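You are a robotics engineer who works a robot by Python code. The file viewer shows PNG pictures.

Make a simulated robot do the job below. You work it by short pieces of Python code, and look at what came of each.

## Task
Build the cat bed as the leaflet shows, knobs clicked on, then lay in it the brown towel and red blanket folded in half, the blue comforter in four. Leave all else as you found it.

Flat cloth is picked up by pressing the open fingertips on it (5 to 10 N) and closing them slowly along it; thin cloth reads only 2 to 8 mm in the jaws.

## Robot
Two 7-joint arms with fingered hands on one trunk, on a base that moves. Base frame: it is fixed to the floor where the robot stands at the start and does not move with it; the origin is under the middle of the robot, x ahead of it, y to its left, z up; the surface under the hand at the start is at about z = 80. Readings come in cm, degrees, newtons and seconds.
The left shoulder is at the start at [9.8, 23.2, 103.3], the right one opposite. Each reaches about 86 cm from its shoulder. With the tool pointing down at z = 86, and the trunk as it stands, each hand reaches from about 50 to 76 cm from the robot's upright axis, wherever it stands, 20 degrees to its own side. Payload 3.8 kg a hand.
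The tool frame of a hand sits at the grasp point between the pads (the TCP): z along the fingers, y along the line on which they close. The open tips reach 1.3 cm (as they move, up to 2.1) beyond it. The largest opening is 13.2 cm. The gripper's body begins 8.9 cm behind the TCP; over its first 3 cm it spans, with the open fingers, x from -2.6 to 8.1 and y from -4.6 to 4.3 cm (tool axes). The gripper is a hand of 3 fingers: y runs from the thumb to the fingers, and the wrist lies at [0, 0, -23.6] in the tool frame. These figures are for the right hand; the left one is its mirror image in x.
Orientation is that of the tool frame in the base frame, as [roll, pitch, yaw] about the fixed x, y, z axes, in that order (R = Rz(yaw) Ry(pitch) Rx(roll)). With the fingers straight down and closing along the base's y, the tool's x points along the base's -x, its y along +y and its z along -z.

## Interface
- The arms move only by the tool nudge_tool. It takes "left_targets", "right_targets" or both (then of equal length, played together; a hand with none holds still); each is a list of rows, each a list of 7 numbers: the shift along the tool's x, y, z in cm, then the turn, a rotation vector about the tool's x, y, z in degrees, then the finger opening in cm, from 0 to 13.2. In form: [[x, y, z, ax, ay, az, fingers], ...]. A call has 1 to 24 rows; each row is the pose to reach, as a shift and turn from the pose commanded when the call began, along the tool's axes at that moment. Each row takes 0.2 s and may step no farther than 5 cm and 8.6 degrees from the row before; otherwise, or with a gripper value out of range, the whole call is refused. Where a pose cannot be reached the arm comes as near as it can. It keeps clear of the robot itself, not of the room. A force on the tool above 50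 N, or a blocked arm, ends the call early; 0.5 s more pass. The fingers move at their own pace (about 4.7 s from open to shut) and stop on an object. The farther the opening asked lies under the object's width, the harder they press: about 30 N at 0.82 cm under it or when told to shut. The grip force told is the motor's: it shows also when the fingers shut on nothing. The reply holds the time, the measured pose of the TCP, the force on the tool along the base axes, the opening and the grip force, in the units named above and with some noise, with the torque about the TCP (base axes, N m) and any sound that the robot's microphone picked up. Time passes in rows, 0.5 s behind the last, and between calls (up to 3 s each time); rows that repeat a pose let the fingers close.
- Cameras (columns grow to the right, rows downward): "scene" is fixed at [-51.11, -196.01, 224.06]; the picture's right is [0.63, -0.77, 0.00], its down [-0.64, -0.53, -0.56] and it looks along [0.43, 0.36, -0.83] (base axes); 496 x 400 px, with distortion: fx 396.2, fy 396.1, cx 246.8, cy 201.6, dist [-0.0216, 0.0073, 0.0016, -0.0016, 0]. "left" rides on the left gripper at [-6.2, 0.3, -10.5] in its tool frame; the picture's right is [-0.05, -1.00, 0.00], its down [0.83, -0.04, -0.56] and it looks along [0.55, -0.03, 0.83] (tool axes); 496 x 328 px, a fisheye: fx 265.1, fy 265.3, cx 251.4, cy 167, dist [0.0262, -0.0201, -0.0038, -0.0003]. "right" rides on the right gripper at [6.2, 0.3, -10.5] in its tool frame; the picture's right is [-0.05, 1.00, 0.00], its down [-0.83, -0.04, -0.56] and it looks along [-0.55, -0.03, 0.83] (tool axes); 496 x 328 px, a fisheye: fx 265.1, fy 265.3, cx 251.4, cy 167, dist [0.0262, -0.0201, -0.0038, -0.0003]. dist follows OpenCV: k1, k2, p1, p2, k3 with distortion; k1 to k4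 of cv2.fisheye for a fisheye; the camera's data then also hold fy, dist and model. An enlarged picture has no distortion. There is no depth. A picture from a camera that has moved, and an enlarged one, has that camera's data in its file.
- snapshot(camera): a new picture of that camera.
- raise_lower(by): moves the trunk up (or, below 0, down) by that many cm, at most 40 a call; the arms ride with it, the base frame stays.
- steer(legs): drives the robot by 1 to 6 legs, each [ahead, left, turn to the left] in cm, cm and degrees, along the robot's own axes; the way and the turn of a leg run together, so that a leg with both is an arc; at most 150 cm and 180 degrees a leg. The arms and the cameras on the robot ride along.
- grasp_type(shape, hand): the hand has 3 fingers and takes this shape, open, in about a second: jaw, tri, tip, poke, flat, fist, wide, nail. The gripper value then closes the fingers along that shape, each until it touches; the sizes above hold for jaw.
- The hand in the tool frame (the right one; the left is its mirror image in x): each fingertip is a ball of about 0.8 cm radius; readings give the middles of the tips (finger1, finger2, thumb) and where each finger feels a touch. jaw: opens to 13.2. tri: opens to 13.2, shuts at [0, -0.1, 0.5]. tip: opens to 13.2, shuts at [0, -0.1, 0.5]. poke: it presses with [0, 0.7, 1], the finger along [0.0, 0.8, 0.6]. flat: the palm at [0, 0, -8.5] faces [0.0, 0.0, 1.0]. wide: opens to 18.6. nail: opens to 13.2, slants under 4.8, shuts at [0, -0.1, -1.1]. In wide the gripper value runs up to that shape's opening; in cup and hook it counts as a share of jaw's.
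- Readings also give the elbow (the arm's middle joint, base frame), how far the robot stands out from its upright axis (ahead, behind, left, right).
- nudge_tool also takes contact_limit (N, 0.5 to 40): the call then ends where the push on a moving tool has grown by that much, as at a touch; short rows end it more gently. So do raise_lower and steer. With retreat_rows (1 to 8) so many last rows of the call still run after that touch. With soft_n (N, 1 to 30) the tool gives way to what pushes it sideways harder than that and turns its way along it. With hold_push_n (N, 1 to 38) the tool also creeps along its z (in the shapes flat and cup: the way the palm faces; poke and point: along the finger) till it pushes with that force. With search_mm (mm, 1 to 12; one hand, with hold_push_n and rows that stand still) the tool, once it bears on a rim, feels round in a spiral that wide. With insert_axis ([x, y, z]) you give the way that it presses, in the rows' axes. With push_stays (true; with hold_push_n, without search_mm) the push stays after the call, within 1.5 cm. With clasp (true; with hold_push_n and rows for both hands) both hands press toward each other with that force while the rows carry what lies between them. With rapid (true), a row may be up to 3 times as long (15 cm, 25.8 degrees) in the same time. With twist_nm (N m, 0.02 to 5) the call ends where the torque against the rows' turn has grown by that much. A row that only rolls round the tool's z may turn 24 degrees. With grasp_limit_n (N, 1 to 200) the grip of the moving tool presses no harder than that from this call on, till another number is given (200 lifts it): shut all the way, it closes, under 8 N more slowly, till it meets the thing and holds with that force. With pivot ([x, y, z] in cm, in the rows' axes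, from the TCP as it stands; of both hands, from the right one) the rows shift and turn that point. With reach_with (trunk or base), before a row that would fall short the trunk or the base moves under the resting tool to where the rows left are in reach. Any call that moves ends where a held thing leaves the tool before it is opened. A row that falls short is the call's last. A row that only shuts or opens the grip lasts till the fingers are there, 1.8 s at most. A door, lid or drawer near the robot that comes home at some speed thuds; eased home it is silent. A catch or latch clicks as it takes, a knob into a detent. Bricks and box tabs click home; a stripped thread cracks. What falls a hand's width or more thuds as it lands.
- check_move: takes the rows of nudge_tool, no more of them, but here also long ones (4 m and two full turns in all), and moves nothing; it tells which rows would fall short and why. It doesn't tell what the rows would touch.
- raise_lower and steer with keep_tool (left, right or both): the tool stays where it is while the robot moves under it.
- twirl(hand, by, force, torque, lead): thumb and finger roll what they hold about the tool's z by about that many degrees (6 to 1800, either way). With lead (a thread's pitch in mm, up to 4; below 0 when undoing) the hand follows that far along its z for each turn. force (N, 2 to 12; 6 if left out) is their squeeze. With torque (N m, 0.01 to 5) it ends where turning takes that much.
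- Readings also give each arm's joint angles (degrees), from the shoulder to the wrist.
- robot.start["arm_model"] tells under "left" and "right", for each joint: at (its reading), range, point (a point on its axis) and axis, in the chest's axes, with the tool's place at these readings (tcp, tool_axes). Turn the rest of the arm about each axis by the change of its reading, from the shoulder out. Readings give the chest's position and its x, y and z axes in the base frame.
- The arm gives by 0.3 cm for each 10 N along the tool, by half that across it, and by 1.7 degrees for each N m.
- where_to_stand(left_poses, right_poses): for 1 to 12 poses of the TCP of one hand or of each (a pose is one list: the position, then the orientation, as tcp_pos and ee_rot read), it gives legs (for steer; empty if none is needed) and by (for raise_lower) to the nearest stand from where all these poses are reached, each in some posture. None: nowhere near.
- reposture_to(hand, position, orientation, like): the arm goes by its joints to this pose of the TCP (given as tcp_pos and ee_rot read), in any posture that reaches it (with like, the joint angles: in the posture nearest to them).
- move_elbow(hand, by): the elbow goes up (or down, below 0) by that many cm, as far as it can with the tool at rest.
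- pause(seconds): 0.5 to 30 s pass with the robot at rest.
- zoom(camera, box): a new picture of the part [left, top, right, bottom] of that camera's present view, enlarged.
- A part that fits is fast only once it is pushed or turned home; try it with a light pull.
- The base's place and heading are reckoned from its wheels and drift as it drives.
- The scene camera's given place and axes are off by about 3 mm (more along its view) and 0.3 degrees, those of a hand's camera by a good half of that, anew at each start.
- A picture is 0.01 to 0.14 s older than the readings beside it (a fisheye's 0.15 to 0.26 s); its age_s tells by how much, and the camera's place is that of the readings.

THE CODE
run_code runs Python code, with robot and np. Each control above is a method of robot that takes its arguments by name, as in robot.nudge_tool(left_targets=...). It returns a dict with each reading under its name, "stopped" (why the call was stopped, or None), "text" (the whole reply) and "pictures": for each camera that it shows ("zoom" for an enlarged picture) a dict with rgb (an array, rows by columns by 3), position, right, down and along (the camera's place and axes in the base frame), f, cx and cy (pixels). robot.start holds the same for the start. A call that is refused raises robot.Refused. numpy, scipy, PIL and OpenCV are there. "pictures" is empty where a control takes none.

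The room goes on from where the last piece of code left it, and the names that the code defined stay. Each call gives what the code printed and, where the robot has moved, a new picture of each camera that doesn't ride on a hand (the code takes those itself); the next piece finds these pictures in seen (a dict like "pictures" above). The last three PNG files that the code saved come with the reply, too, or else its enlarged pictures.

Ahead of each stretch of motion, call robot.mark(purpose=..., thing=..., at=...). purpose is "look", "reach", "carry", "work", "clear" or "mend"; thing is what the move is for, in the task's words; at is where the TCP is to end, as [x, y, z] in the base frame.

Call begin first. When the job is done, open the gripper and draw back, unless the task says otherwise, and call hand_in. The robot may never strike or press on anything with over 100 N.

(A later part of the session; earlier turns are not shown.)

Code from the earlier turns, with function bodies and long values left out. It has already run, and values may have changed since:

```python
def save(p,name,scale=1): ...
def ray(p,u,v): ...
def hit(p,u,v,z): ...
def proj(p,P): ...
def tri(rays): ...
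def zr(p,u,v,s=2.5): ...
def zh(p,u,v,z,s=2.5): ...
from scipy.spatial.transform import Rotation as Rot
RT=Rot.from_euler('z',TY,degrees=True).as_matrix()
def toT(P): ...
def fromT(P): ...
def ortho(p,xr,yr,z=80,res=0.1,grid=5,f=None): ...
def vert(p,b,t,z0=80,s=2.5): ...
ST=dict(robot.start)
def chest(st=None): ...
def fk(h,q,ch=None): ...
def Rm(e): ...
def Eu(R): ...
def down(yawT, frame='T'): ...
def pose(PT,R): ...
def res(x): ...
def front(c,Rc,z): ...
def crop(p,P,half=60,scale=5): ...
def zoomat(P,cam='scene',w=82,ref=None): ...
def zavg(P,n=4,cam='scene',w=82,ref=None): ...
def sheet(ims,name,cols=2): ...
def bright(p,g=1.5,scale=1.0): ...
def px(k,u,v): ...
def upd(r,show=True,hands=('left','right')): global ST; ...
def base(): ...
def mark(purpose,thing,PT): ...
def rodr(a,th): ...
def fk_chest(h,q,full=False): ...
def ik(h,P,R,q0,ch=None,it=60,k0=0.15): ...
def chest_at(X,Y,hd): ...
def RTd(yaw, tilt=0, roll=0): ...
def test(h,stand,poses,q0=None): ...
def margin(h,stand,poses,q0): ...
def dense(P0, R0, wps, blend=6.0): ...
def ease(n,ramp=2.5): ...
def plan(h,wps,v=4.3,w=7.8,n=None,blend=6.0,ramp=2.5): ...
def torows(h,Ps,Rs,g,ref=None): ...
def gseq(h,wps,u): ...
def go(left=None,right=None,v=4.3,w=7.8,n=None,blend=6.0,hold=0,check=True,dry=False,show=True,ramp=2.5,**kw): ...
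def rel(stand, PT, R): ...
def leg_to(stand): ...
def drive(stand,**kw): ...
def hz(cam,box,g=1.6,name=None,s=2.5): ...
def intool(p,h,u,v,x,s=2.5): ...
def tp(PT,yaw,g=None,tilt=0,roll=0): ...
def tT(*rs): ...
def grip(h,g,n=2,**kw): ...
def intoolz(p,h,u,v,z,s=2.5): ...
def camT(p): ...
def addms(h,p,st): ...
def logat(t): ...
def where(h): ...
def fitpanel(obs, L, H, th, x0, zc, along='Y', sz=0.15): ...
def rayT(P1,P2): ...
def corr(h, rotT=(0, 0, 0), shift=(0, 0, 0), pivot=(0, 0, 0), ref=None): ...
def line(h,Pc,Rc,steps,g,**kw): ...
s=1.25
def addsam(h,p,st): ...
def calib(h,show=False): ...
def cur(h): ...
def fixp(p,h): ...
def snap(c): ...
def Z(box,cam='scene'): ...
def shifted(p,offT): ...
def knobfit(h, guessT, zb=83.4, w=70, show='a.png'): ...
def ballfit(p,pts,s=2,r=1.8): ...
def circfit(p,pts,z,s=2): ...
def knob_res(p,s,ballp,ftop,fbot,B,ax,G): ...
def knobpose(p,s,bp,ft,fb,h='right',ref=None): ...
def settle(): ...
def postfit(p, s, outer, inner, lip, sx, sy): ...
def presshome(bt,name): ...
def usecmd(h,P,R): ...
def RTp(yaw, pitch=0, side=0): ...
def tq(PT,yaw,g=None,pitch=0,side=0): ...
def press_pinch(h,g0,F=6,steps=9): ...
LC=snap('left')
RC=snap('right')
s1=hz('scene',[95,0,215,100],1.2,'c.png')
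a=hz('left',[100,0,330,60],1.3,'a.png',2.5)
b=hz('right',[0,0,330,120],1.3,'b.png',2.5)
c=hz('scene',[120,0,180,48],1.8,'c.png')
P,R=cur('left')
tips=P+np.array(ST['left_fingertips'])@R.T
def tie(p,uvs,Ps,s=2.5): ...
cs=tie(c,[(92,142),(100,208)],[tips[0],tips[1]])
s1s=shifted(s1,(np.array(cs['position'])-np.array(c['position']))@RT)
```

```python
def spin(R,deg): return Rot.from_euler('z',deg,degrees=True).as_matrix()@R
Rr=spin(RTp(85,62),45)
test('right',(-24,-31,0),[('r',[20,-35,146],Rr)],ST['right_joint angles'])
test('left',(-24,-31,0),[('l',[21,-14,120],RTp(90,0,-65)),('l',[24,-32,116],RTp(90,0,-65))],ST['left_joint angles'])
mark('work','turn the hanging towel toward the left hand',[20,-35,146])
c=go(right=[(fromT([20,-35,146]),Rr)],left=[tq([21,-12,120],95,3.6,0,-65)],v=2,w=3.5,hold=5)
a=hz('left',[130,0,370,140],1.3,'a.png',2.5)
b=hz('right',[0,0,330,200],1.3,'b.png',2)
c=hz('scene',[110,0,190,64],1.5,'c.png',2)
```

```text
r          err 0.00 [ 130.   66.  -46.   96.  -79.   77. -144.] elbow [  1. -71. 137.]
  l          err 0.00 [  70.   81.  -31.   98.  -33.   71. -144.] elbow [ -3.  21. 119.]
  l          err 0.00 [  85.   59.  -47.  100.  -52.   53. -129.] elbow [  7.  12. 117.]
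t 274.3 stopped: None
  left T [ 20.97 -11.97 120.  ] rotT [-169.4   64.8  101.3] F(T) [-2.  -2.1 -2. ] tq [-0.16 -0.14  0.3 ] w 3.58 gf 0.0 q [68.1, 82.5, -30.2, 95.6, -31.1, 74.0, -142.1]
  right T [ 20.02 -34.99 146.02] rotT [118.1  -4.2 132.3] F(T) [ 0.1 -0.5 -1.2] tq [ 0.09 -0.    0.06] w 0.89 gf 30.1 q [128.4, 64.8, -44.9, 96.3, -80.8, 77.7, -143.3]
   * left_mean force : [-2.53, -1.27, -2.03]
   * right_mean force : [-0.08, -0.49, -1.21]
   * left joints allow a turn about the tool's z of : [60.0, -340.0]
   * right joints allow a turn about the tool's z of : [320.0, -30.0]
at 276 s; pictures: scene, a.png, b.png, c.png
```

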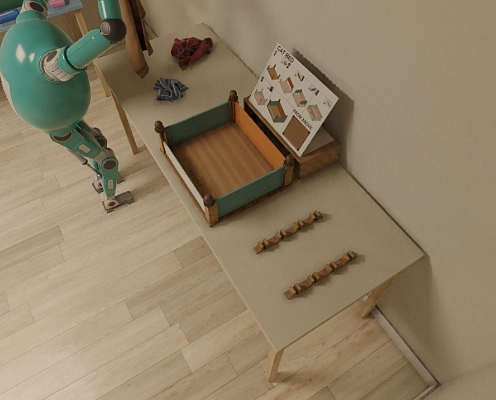

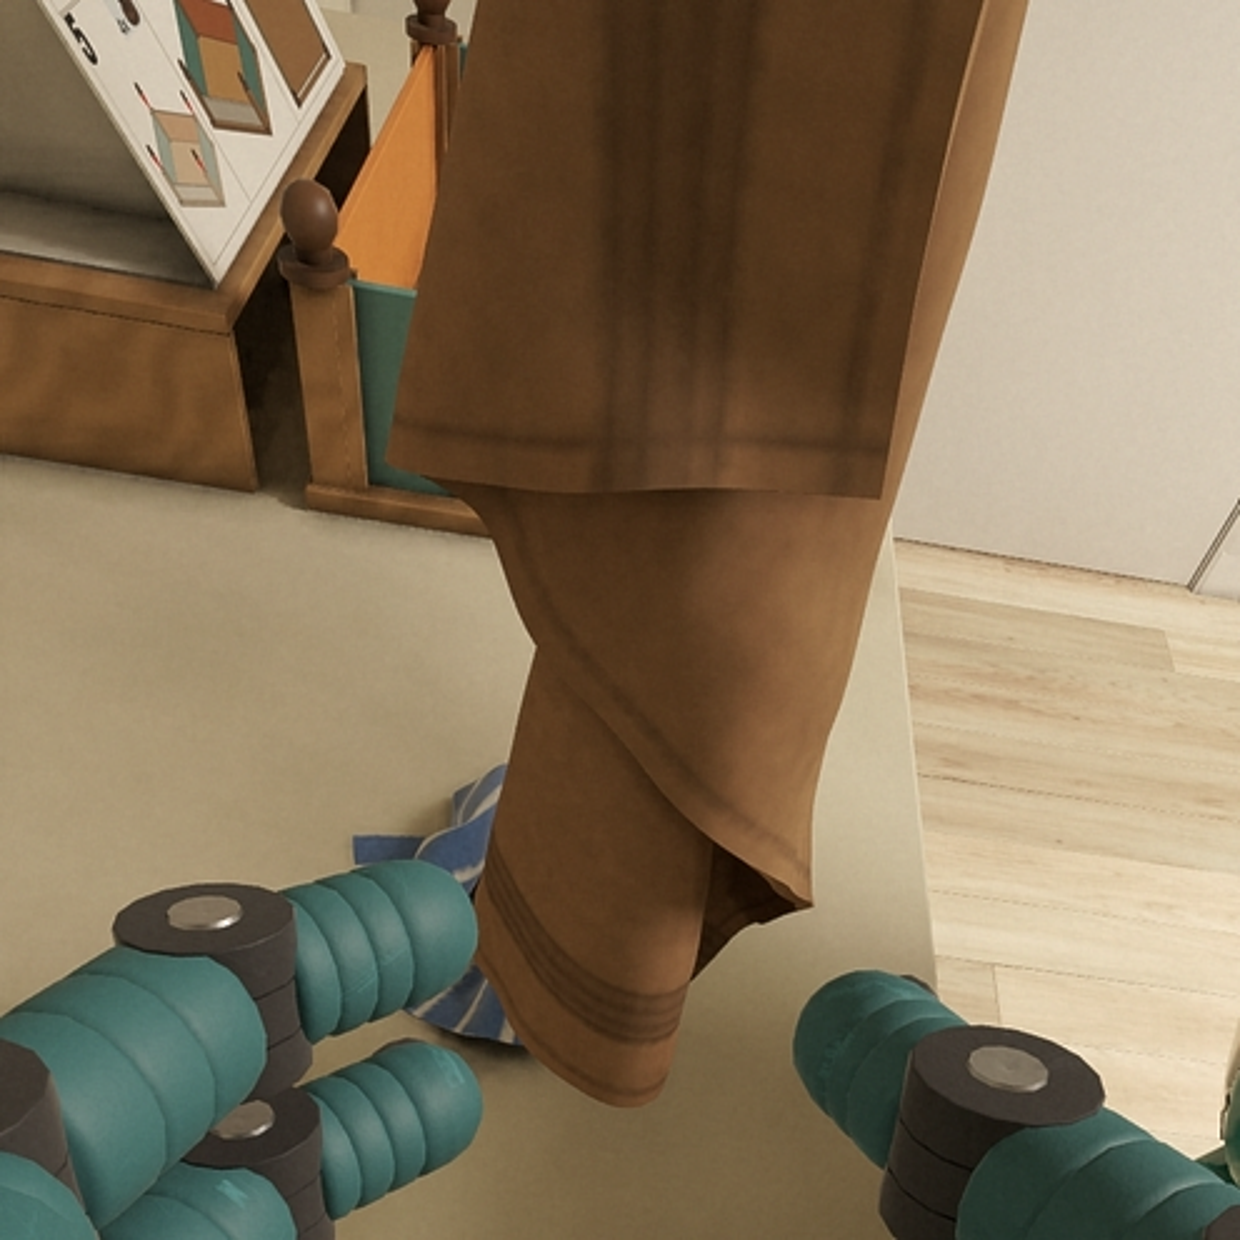

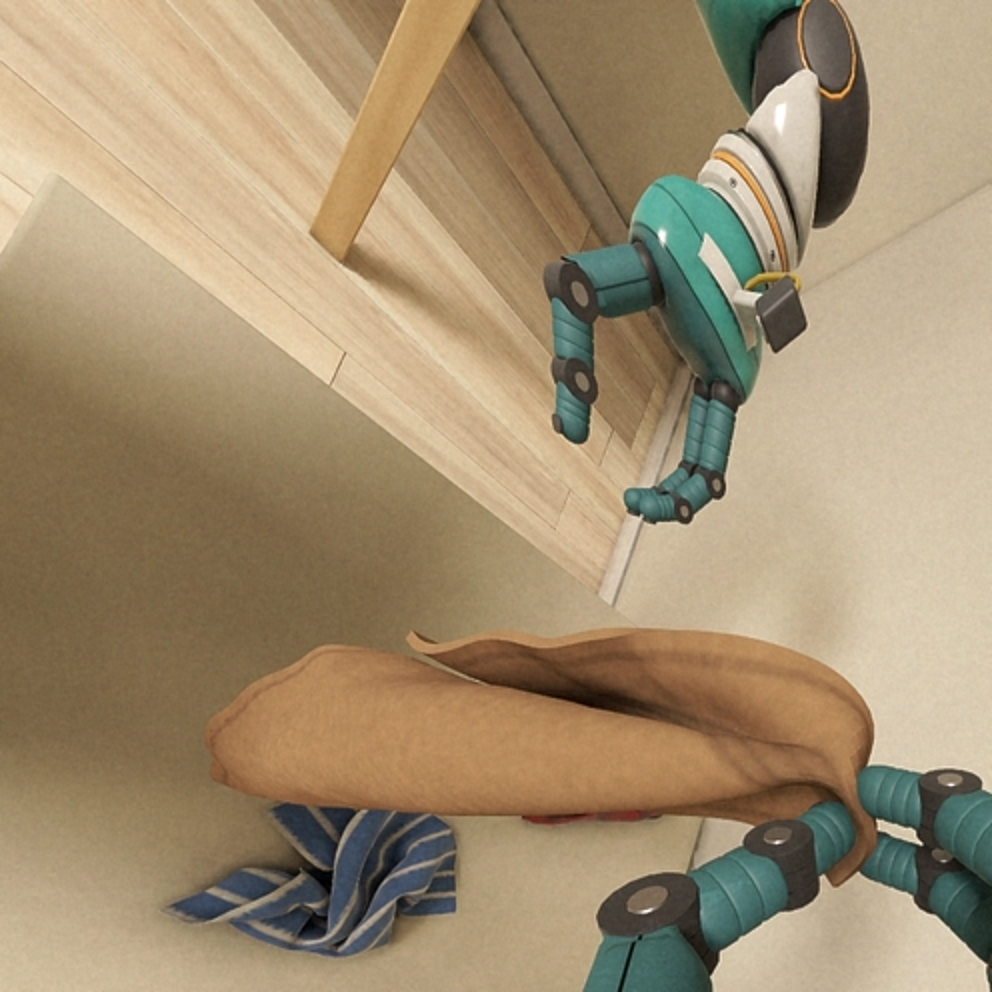

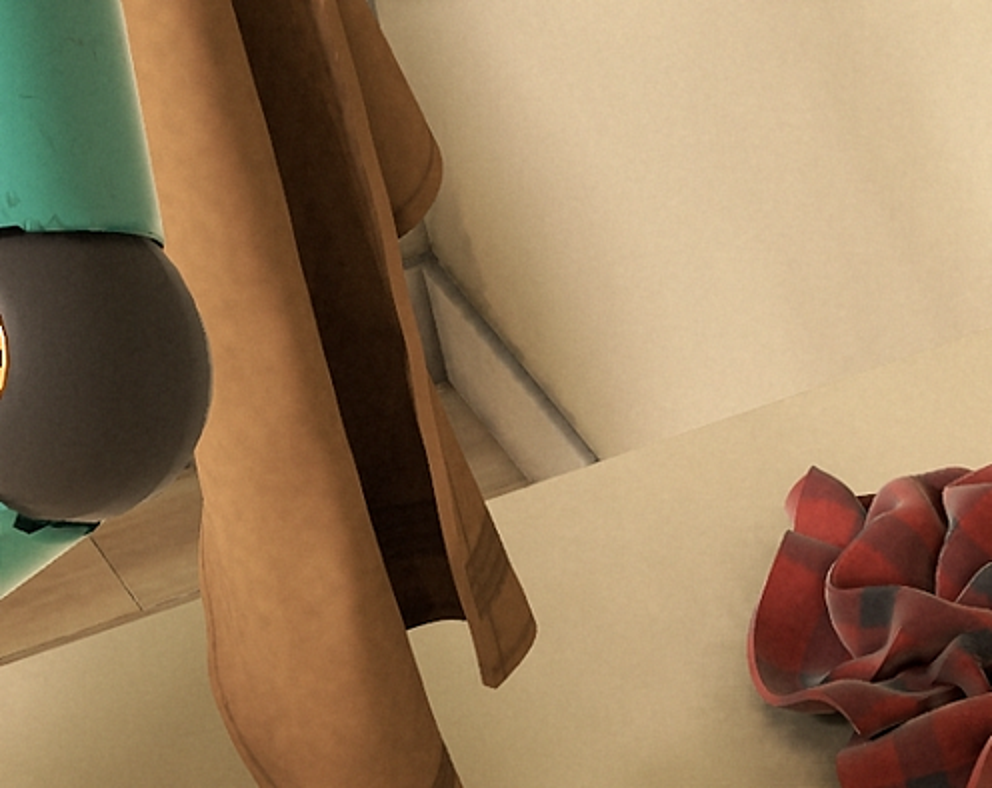

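```python
print(tT(zr(a,881,499),zr(b,407,638,2)))
print(where('left'),where('right'))
```

```text
(array([ 16.12, -28.71, 117.46]), [0.08, 0.08])
left T [ 20.95 -11.97 120.  ] rotT [-169.41   64.79  101.34]
right T [ 19.99 -34.96 145.99] rotT [118.09  -4.27 132.42]
None None
at 279 s; pictures: none, as the robot has not moved
```

```python
a=hz('left',[130,0,370,140],1.3,'a.png')
b=hz('right',[0,0,330,200],1.3,'b.png',2)
pl=snap('left'); bright(pl,1.3,2).save('c.png')
for p in (a,b): print(toT(np.array(p['position'])), np.array(p['along'])@RT)
print(ST['left_fingertips'])
```

```text
[ 21.83  -4.99 129.96] [-0.08 -0.52 -0.85]
[  9.38 -36.86 151.66] [ 0.88  0.1  -0.46]
[[-1.16, 2.59, 0.42], [1.26, 2.62, 0.5], [-0.03, -2.75, 0.41]]
at 279 s; pictures: a.png, b.png, c.png
```

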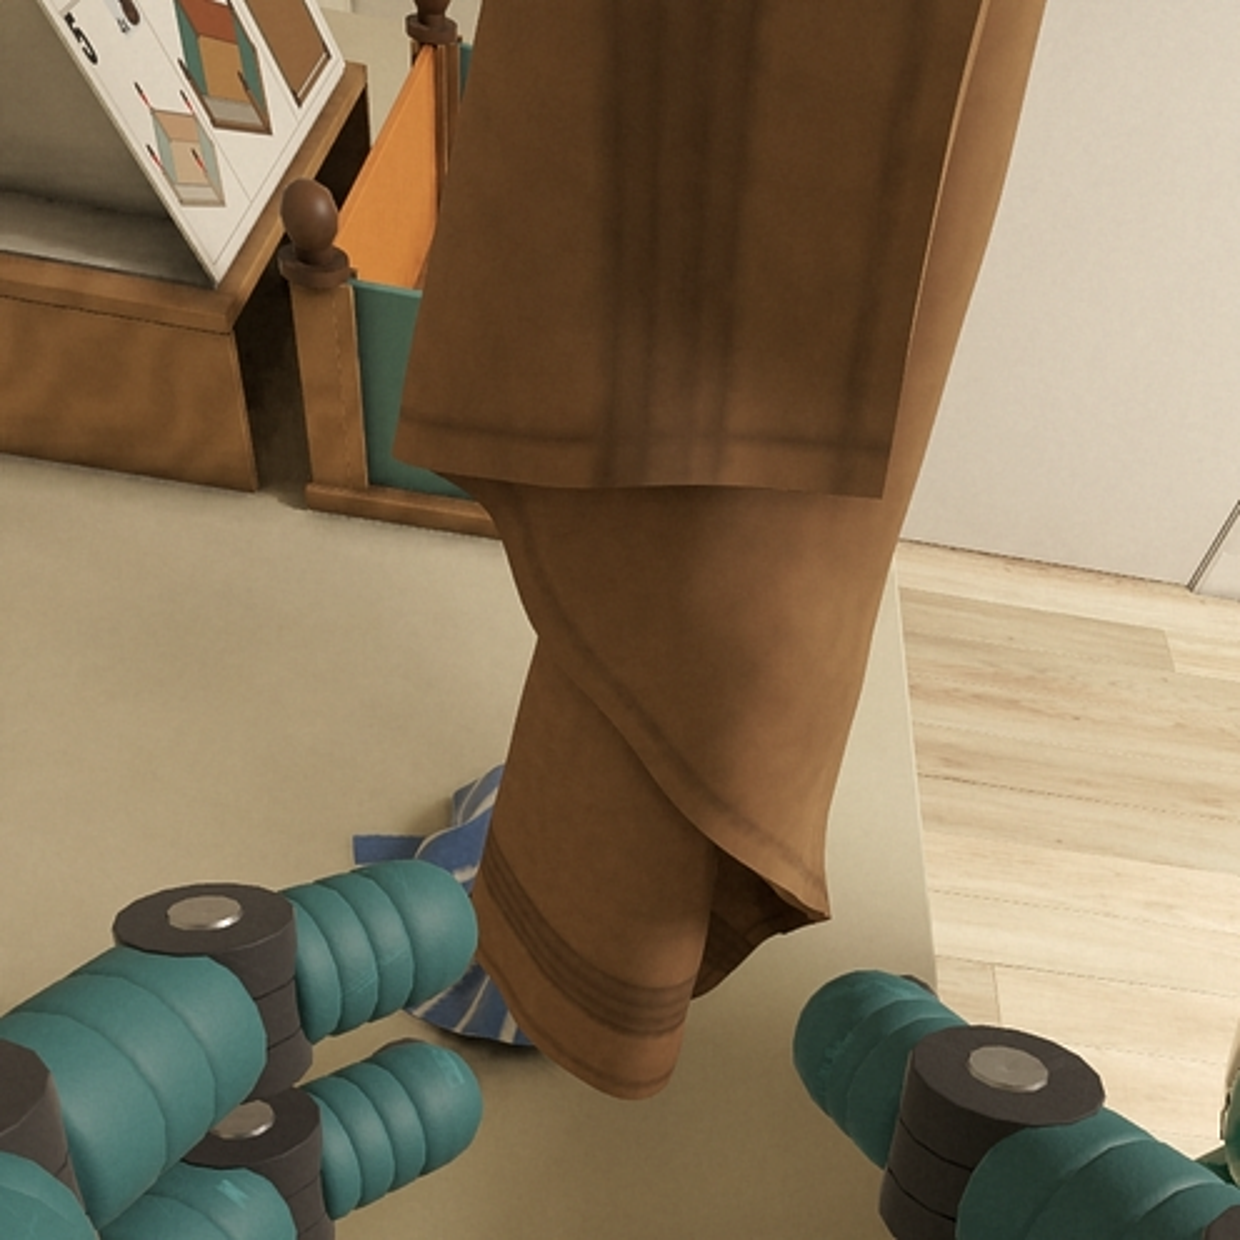

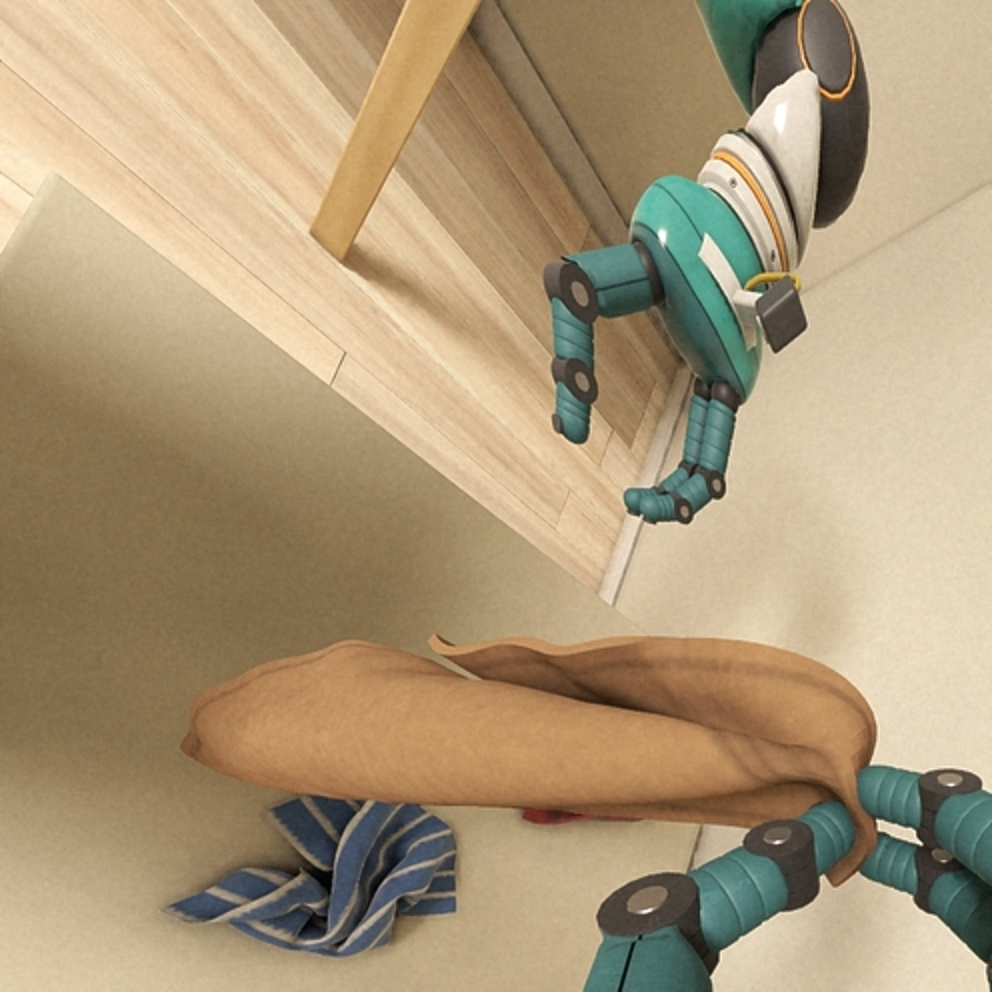

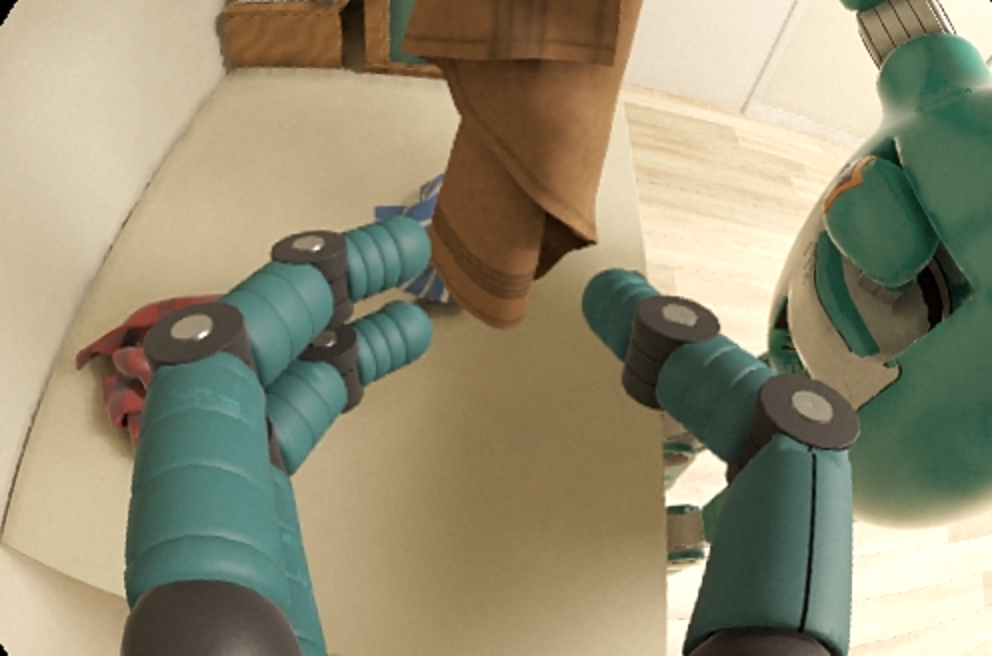

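```python
print(tT(zr(a,882,498),zr(b,432,640,2)))
B=tT(zr(a,882,498),zr(b,432,640,2))[0]
P,R=cur('left'); tips=[P+R@np.array(t) for t in ST['left_fingertips']]
print([ (proj(b,np.array([t]))*2).round(0) for t in tips])
uv=proj(snap('right'),fromT(B)[None])[0]; print(uv)
d=hz('right',[uv[0]-45,uv[1]-45,uv[0]+65,uv[1]+45],1.3,'a.png',2)
uv=proj(snap('left'),fromT(B)[None])[0]; print(uv)
e=hz('left',[uv[0]-130,uv[1]-130,uv[0]+50,uv[1]+50],1.5,'b.png',2)
s=zoomat([18,-33,120],w=90); save(s,'c.png') if False else bright(s,1.3,2).save('c.png')
```

```text
(array([ 16.59, -28.18, 117.86]), [0.43, 0.43])
[array([[641., 503.]]), array([[624., 497.]]), array([[558., 416.]])]
[41.87 60.12]
Traceback (most recent call last):
  File "code103", line 6, in <module>
    d=hz('right',[uv[0]-45,uv[1]-45,uv[0]+65,uv[1]+45],1.3,'a.png',2)
  File "code20", line 3, in hz
    p=Z(box,cam)
  File "code42", line 38, in Z
    p=robot.zoom(camera=cam,box=[float(x) for x in box])['pictures']['zoom']; return fixp(p,cam) if cam!='scene' else p
      ~~~~~~~~~~^^^^^^^^^^^^^^^^^^^^^^^^^^^^^^^^^^^^^^^^
Refused: -3.1304937607179966 is not a number from 0 to 496
at 279 s; pictures: none, as the robot has not moved
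```

```python
d=hz('right',[0,15,110,105],1.3,'a.png',2)
uv=proj(snap('left'),fromT(B)[None])[0]; print(uv)
e=hz('left',[200,0,360,100],1.6,'b.png',2)
s=zoomat([18,-33,120],w=90); bright(s,1.3,2).save('c.png')
```

```text
[302.71  31.34]
at 279 s; pictures: a.png, b.png, c.png
```

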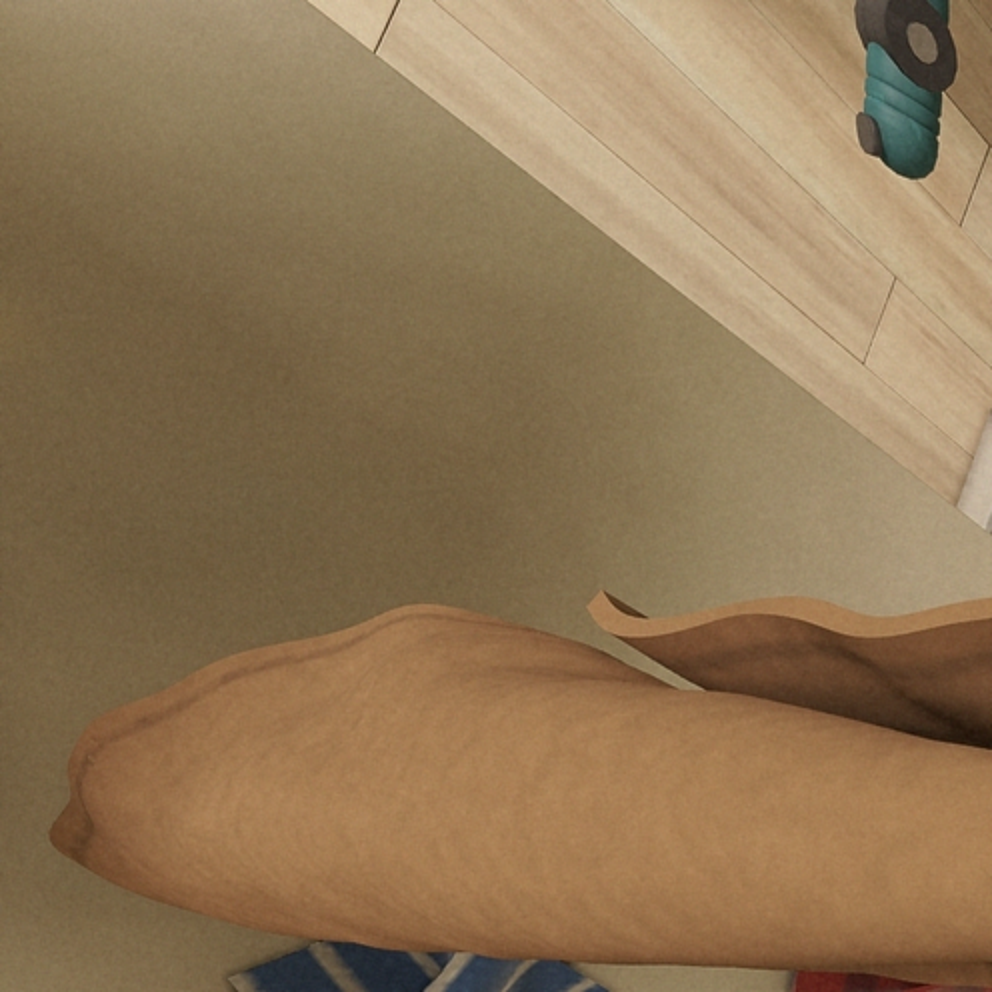

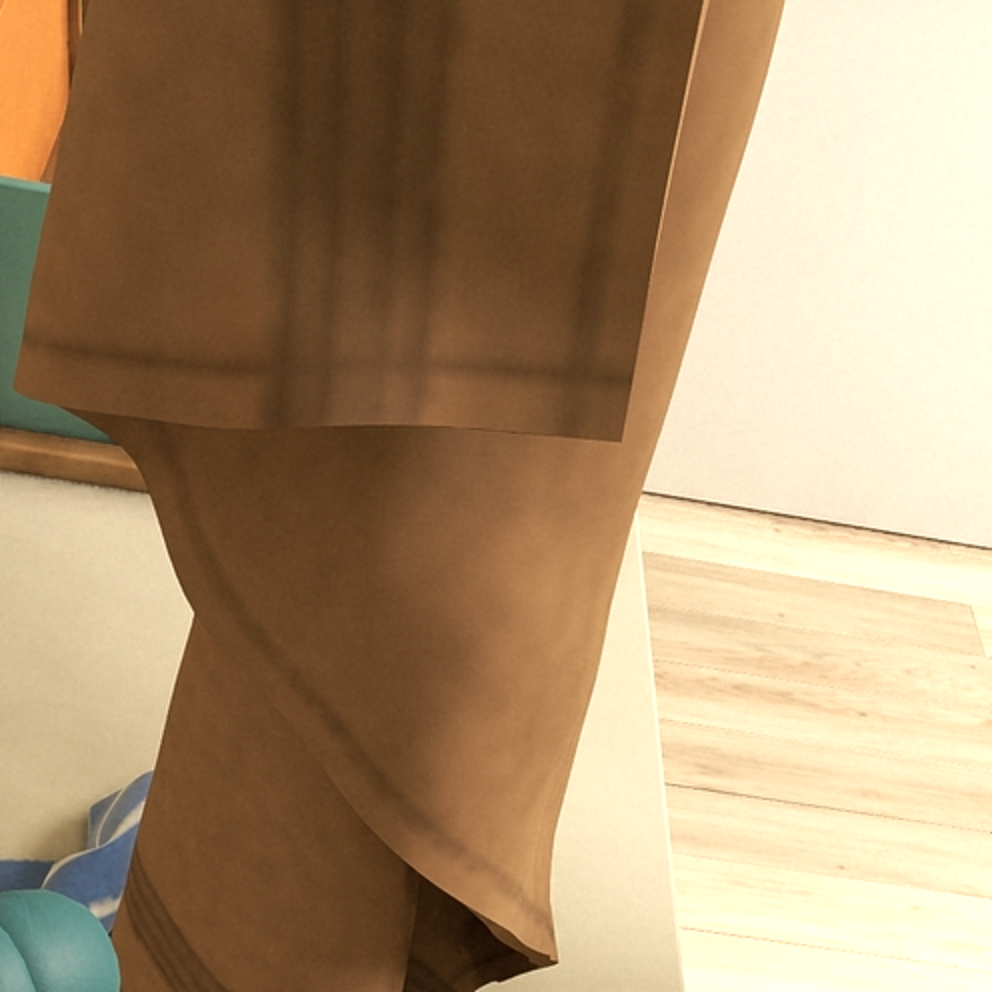

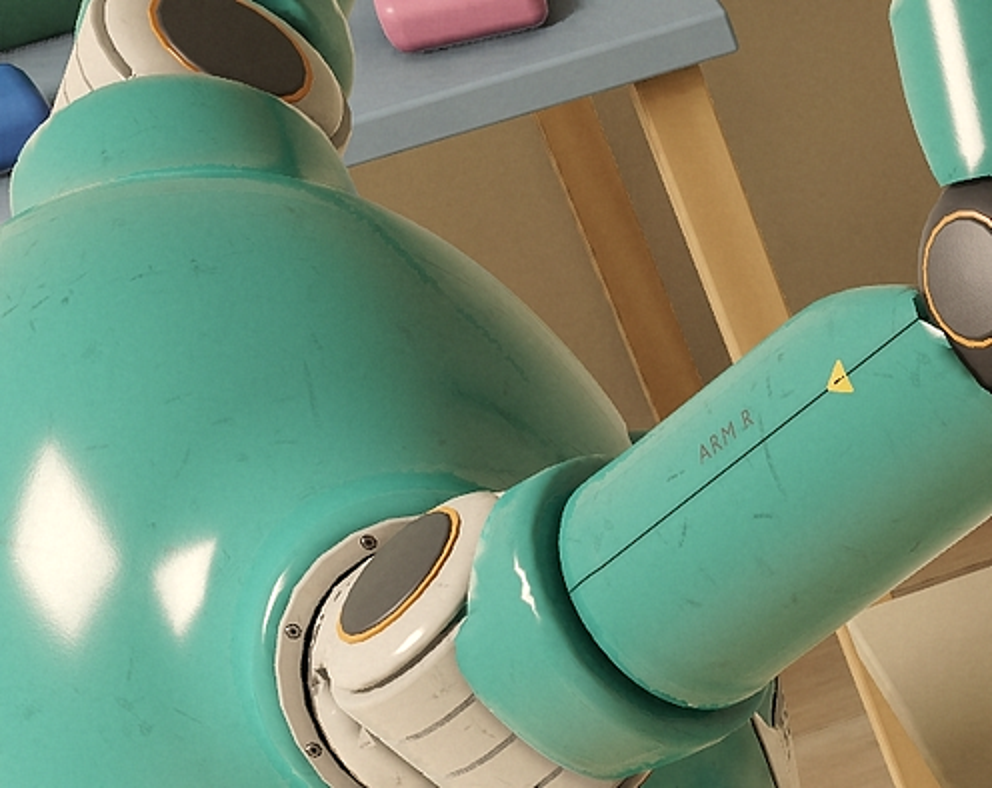

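```python
d2=tie(b,[(566,424)],[tips[2]],2) if False else None
Bq=tT(zr(e,622,441,2),zr(d,603,590,2)); print('B',Bq)
def on_curve(r1,p2,pts,s):
    pts=np.array(pts,float); best=None
    for i in range(len(pts)-1):
        for t in np.linspace(0,1,30):
            uv=pts[i]*(1-t)+pts[i+1]*t; P,er=tT(r1,zr(p2,*uv,s))
            if best is None or er[0]<best[1]: best=(P,er[0],uv.round(0))
    return best
hem=[(603,590),(612,606),(640,618),(700,612),(790,597),(860,616),(990,600)]
for uv in [(632,360),(648,270),(668,150),(695,20)]: print('hem',on_curve(zr(e,*uv,2),d,hem,2))
# long edge: assume level and vertical plane
for uv in [(500,432),(400,426),(250,427),(15,390)]:
    for z in (118,): print('long',uv,toT(zh(e,*uv,z,2)))
for nm,p,uvs in (('right',d,[(420,603),(560,630),(650,678),(706,690),(600,960),(800,975)]),):
    for uv in uvs: print(nm,uv,[toT(zh(p,*uv,z,2)).round(1) for z in (118,112)])
print([toT(zh(e,*uv,118,2)).round(1) for uv in [(650,441),(690,330),(720,240)]])
stand=base(); print(stand)
R0=RTp(95,0,-65)
for sp in (40,50,60,70):
    R=spin(R0,sp); print(sp,(RT.T@R).round(2).T.tolist())
    test('left',stand,[('pre',np.array([18,-27,119.5])-8*(RT.T@R)[:,2],R),('at',[18,-27,119.5],R)])
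    c=go(left=[(fromT([18,-27,119.5])-8*R[:,2],R,3),(fromT([18,-27,119.5]),R,3)],dry=True)
```

```text
B (array([ 16.62, -27.81, 118.04]), [0.39, 0.39])
hem (array([ 16.59, -28.14, 119.08]), 0.18, array([603., 590.]))
hem (array([ 16.52, -28.48, 120.18]), 0.0, array([603., 590.]))
hem (array([ 16.63, -29.08, 121.52]), 0.0, array([623., 611.]))
hem (array([ 16.75, -29.27, 122.99]), 0.0, array([652., 617.]))
long (500, 432) [ 18.33 -27.37 118.  ]
long (400, 426) [ 19.98 -27.08 118.  ]
long (250, 427) [ 22.35 -26.39 118.  ]
long (15, 390) [ 26.  -26.4 118. ]
right (420, 603) [array([ 14.4, -30.2, 118. ]), array([ 15.3, -29. , 112. ])]
right (560, 630) [array([ 16.6, -29.4, 118. ]), array([ 17.8, -28. , 112. ])]
right (650, 678) [array([ 18.4, -29.6, 118. ]), array([ 20. , -28.3, 112. ])]
right (706, 690) [array([ 19.5, -29.2, 118. ]), array([ 21.4, -27.8, 112. ])]
right (600, 960) [array([ 19.3, -37.5, 118. ]), array([ 21.1, -37.6, 112. ])]
right (800, 975) [array([ 23.9, -36.5, 118. ]), array([ 26.5, -36.5, 112. ])]
[array([ 15.8, -27.8, 118. ]), array([ 14.7, -31.7, 118. ]), array([ 13.7, -35.5, 118. ])]
(array([-23.95, -31.08]), 0.1999999999999993)
40 [[-0.34, 0.27, -0.9], [0.74, 0.67, -0.08], [0.58, -0.69, -0.42]]
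Traceback (most recent call last):
  File "code105", line 22, in <module>
    test('left',stand,[('pre',np.array([18,-27,119.5])-8*(RT.T@R)[:,2],R),('at',[18,-27,119.5],R)])
    ~~~~^^^^^^^^^^^^^^^^^^^^^^^^^^^^^^^^^^^^^^^^^^^^^^^^^^^^^^^^^^^^^^^^^^^^^^^^^^^^^^^^^^^^^^^^^^^
  File "code14", line 37, in test
    ch=chest_at(*stand); q=np.array(q0 if q0 is not None else ST[h+'_joint angles'],float)
TypeError: chest_at() missing 1 required positional argument: 'hd'
at 279 s; pictures: none, as the robot has not moved
```

```python
stand=(-23.95,-31.08,0.2)
for sp in (40,50,60,70):
    R=spin(R0,sp); print(sp,(RT.T@R).round(2).T.tolist())
    test('left',stand,[('pre',np.array([18,-27,119.5])-8*(RT.T@R)[:,2],R),('at',[18,-27,119.5],R)])
    c=go(left=[(fromT([18,-27,119.5])-8*R[:,2],R,3),(fromT([18,-27,119.5]),R,3)],dry=True)
print({k:v for k,v in ST.items() if 'stand' in k or 'elbow' in k})
```

```text
40 [[-0.34, 0.27, -0.9], [0.74, 0.67, -0.08], [0.58, -0.69, -0.42]]
  pre        err 0.03 [ 80.  97. -26. 144. -87.  43. -47.] elbow [-10.  22. 126.]
  at         err 0.00 [  83.   74.  -35.  140. -109.   55.  -38.] elbow [  1.  18. 120.]
CHECK rows 10 : every row is in reach
left fingertips at the last pose, as now bent (base frame): [[55.0, -35.5, 120.1], [54.4, -34.6, 118.0], [49.7, -37.1, 119.5]]
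50 [[-0.38, 0.2, -0.9], [0.61, 0.79, -0.08], [0.69, -0.58, -0.42]]
  pre        err 4.48 [  84.   83.  -20.  144. -100.   67.  -25.] elbow [ -3.  20. 124.]
  at         err 0.00 [  85.   66.  -33.  144. -119.   73.  -25.] elbow [  4.  15. 119.]
CHECK rows 11 : left hand would fall short: row 8, 9, 10 (row 8: joint 4 at its end (1 is at the shoulder); short by 1.1 cm and 6.0 degrees; another posture of the arm reaches the last pose; with reach_with the robot looks for a place from which the rows are in reach)
left fingertips at the last pose, as now bent (base frame): [[54.9, -35.0, 120.1], [54.2, -34.2, 118.0], [50.0, -37.5, 119.5]]
60 [[-0.41, 0.14, -0.9], [0.47, 0.88, -0.08], [0.78, -0.45, -0.42]]
  pre        err 6.11 [  97.   70.  -26.  144. -106.   88.   -8.] elbow [  3.  15. 125.]
  at         err 1.20 [  92.   60.  -39.  144. -125.   87.  -12.] elbow [  7.  11. 121.]
CHECK rows 12 : left hand would fall short: row 7, 8, 9, 10, 11, 12 (row 7: joint 4 at its end (1 is at the shoulder); short by 0.3 cm and 1.0 degrees; another posture of the arm reaches the last pose; with reach_with the robot looks for a place from which the rows are in reach)
left fingertips at the last pose, as now bent (base frame): [[54.8, -34.5, 120.1], [53.9, -33.9, 118.0], [50.4, -37.8, 119.5]]
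70 [[-0.43, 0.06, -0.9], [0.31, 0.95, -0.08], [0.85, -0.31, -0.42]]
  pre        err 6.18 [ 122.   68.  -51.  144. -107.   93.   13.] elbow [  2.  11. 134.]
  at         err 1.46 [ 116.   63.  -64.  144. -125.   87.    9.] elbow [  5.   9. 130.]
CHECK rows 13 : left hand would fall short: row 7, 8, 9, 10, 11, 12, 13 (row 7: joint 4 at its end (1 is at the shoulder); short by 0.4 cm and 2.0 degrees; the last pose is in reach with the trunk moved by -5.0 cm; with reach_with the robot looks for a place from which the rows are in reach)
left fingertips at the last pose, as now bent (base frame): [[54.5, -34.1, 120.1], [53.6, -33.6, 118.0], [50.8, -38.1, 119.5]]
{'left_elbow': [46.81, 16.99, 118.99], 'right_elbow': [22.2, -72.0, 136.61], 'stands out': [52.0, 28.0, 59.0, 48.0]}
at 279 s; pictures: scene
```

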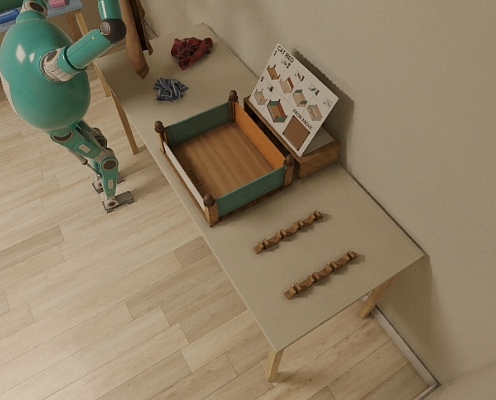

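```python
for sp in (38,42,45):
    R=spin(R0,sp)
    print(sp)
    test('left',stand,[('via',[16.5,-21,120],spin(R0,sp*0.7)),('pre',[15.3,-26.6,120],R),('at',[20.2,-27,120],R)])
    c=go(left=[(fromT([16.5,-21,120]),spin(R0,sp*0.7),3.6),(fromT([15.3,-26.6,120]),R,3.6)],dry=True)
```

```text
38
  via        err 0.00 [ 77.  96. -38. 133. -62.  33. -89.] elbow [ -9.  23. 125.]
  pre        err 0.00 [  90.   83.  -42.  144. -105.   47.  -36.] elbow [ -2.  19. 124.]
  at         err 0.00 [  87.   77.  -43.  135. -105.   48.  -44.] elbow [  0.  18. 122.]
CHECK rows 8 : every row is in reach
left fingertips at the last pose, as now bent (base frame): [[52.6, -34.3, 120.6], [52.0, -33.4, 118.4], [47.3, -35.7, 120.0]]
42
  via        err 0.00 [ 78.  97. -38. 135. -68.  32. -81.] elbow [-10.  23. 125.]
  pre        err 1.19 [  89.   79.  -39.  144. -109.   54.  -29.] elbow [ -1.  18. 124.]
  at         err 0.00 [  87.   74.  -40.  136. -110.   54.  -37.] elbow [  1.  17. 121.]
CHECK rows 8 : every row is in reach
left fingertips at the last pose, as now bent (base frame): [[52.6, -34.1, 120.6], [52.0, -33.3, 118.4], [47.4, -35.9, 120.0]]
45
  via        err 0.00 [ 79.  97. -39. 137. -73.  32. -74.] elbow [-10.  23. 125.]
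  pre        err 2.10 [  89.   77.  -38.  144. -112.   60.  -25.] elbow [  0.  18. 123.]
  at         err 0.00 [  86.   72.  -38.  138. -114.   60.  -33.] elbow [  2.  16. 121.]
CHECK rows 8 : left hand would fall short: row 7, 8 (row 7: joint 4 at its end (1 is at the shoulder); short by 0.9 cm and 2.0 degrees; another posture of the arm reaches the last pose; with reach_with the robot looks for a place from which the rows are in reach)
left fingertips at the last pose, as now bent (base frame): [[52.5, -34.0, 120.6], [51.9, -33.2, 118.5], [47.4, -36.0, 120.0]]
at 279 s; pictures: scene
```

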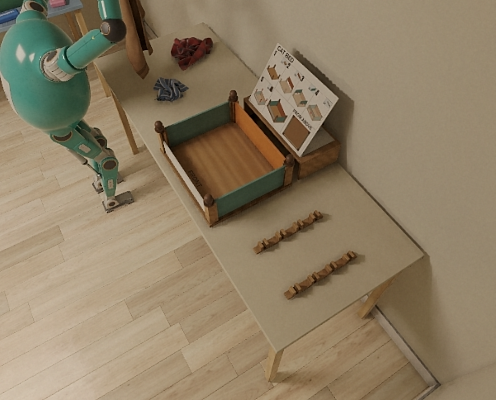

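```python
mark('reach','brown towel corner',[20.2,-27,120])
RB=spin(R0,40)
r=go(left=[(fromT([16.8,-20.5,120]),spin(R0,28),3.6),(fromT([15.8,-26.4,120]),RB,3.6)],v=3.2,w=6.5)
where('left')
a2=hz('left',[130,40,370,280],1.6,'a.png',2)
d2=hz('right',[0,15,110,105],1.3,'b.png',2)
P,R=cur('left'); tips=[P+R@np.array(t) for t in ST['left_fingertips']]
print([toT(t) for t in tips]); print([ (proj(d2,np.array([t]))*2).round(0) for t in tips])
```

```text
t 281.6 stopped: None
  left T [ 15.88 -26.43 119.98] rotT [-169.9   64.1  141.2] F(T) [-1.8 -1.6 -2.3] tq [-0.15 -0.36  0.37] w 3.58 gf 0.1 q [90.1, 82.3, -42.3, 143.6, -106.4, 49.2, -33.7]
   * left joints allow a turn about the tool's z of : [140.0, -220.0]
left T [ 15.89 -26.44 119.98] rotT [-169.87   64.16  141.25]
[array([ 18.45, -25.32, 120.65]), array([ 17.69, -24.69, 118.43]), array([ 14.11, -28.53, 120.02])]
[array([[745., 530.]]), array([[681., 498.]]), array([[454., 519.]])]
at 282 s; pictures: scene, a.png, b.png
```

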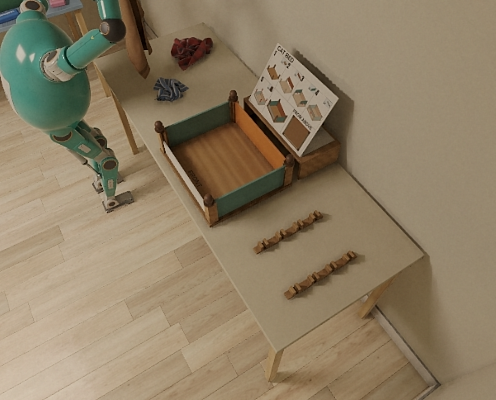

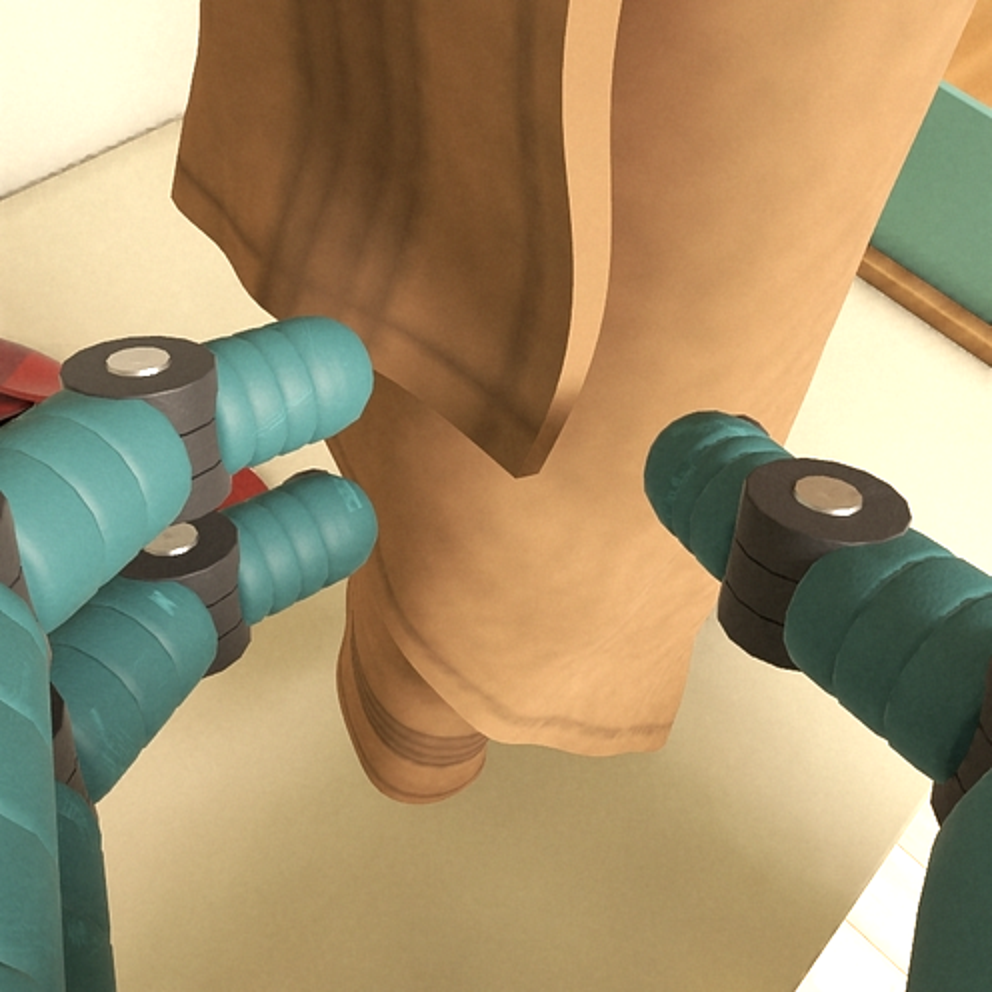

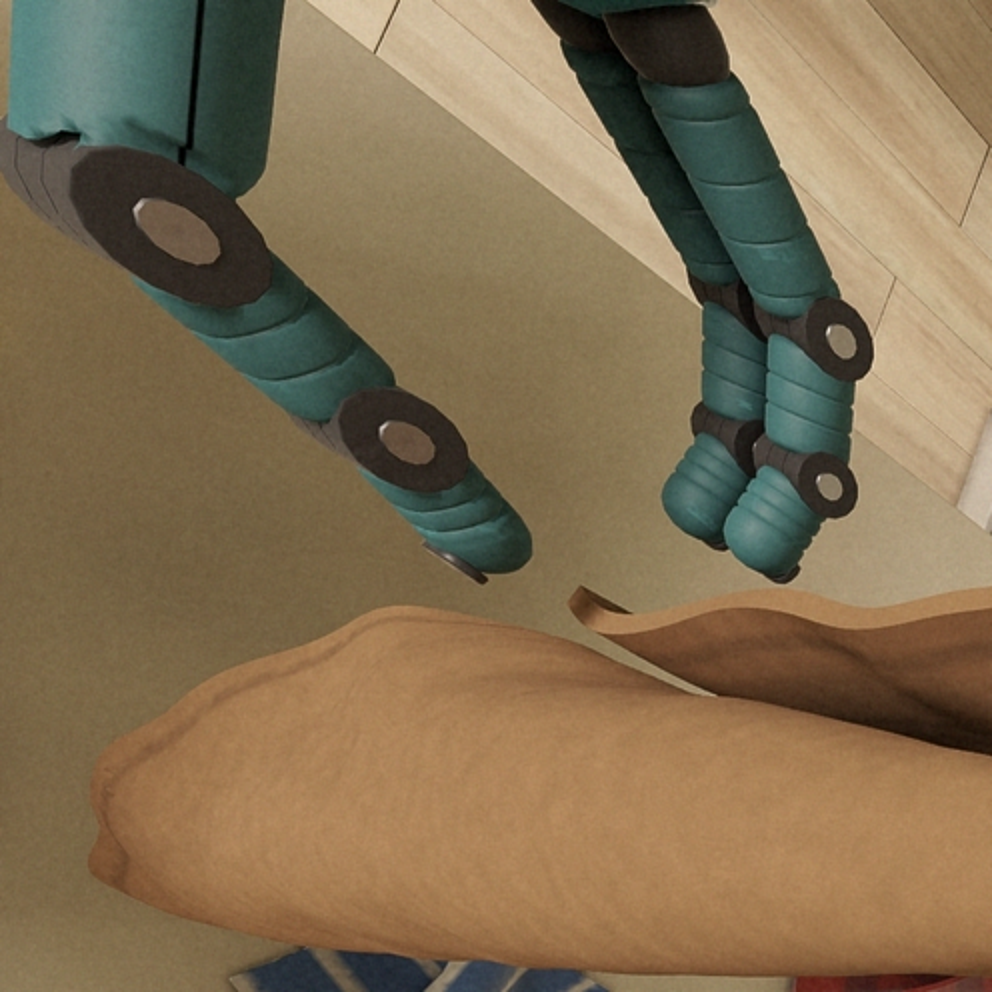

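```python
d3=tie(d2,[(490,535),(765,535),(703,497)],[tips[2],tips[0],tips[1]],2)
print('B outer',tT(zr(a2,518,478,2),zr(d3,581,586,2)))
print('B inner',tT(zr(a2,538,474,2),zr(d3,568,603,2)))
print('left only',tT(zr(a2,518,478,2),zr(e,622,441,2)))
hemi=[(568,603),(585,625),(610,635),(660,630),(720,621),(790,611),(830,622),(870,629),(990,614)]
for uv in [(575,400),(600,320),(611,230),(612,100),(622,0)]: print('hem inner',on_curve(zr(a2,*uv,2),d3,hemi,2))
print('long',tT(zr(a2,172,197,2),zr(e,15,390,2)))
print('stripe',tT(zr(a2,345,355,2),zr(e,420,426,2)))
for uv in [(610,635),(660,668),(716,694)]: print([toT(zh(d3,*uv,z,2)).round(1) for z in (120,118,112)])
```

```text
tie [[-0.52 -0.03 -0.09]
 [-0.35 -0.12 -0.15]
 [-0.32 -0.3  -0.2 ]]
B outer (array([ 16.47, -28.07, 117.42]), [0.14, 0.14])
B inner (array([ 16.43, -28.57, 117.1 ]), [0.13, 0.13])
left only (array([ 16.33, -27.64, 118.07]), [0.06, 0.06])
hem inner (array([ 16.65, -29.24, 118.44]), 0.0, array([598., 630.]))
hem inner (array([ 16.73, -29.4 , 120.1 ]), 0.0, array([626., 633.]))
hem inner (array([ 16.9, -29.3, 121.7]), 0.01, array([662., 630.]))
hem inner (array([ 17.19, -29.02, 123.54]), 0.01, array([714., 622.]))
hem inner (array([ 17.31, -28.91, 124.67]), 0.0, array([744., 618.]))
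long (array([ 26.29, -28.37, 116.7 ]), [0.2, 0.2])
stripe (array([ 19.74, -27.19, 118.11]), [0.14, 0.14])
[array([ 16.5, -29.6, 120. ]), array([ 17. , -29.1, 118. ]), array([ 18.4, -27.7, 112. ])]
[array([ 17.5, -29.8, 120. ]), array([ 18.1, -29.4, 118. ]), array([ 19.7, -28. , 112. ])]
[array([ 18.7, -29.8, 120. ]), array([ 19.3, -29.4, 118. ]), array([ 21.2, -28. , 112. ])]
at 282 s; pictures: none, as the robot has not moved
```

```python
r=go(left=[(fromT([17.3,-27.6,119.9]),RB,5.0),(fromT([19.0,-27.9,119.9]),RB,5.0),(fromT([19.9,-27.7,119.9]),RB,5.0)],v=1.0,w=4,blend=1.0)
where('left')
a3=hz('left',[130,40,370,280],1.6,'a.png',2)
d4=hz('right',[0,15,110,105],1.3,'b.png',2)
```

```text
t 284.2 stopped: None
  left T [ 19.88 -27.64 119.87] rotT [-168.9   64.7  142.6] F(T) [-1.8 -1.8 -2.5] tq [-0.17 -0.39  0.38] w 4.92 gf 0.0 q [89.7, 76.5, -45.1, 136.6, -109.5, 49.3, -37.1]
   * left joints allow a turn about the tool's z of : [140.0, -240.0]
left T [ 19.89 -27.64 119.89] rotT [-168.84   64.67  142.61]
at 285 s; pictures: scene, a.png, b.png
```

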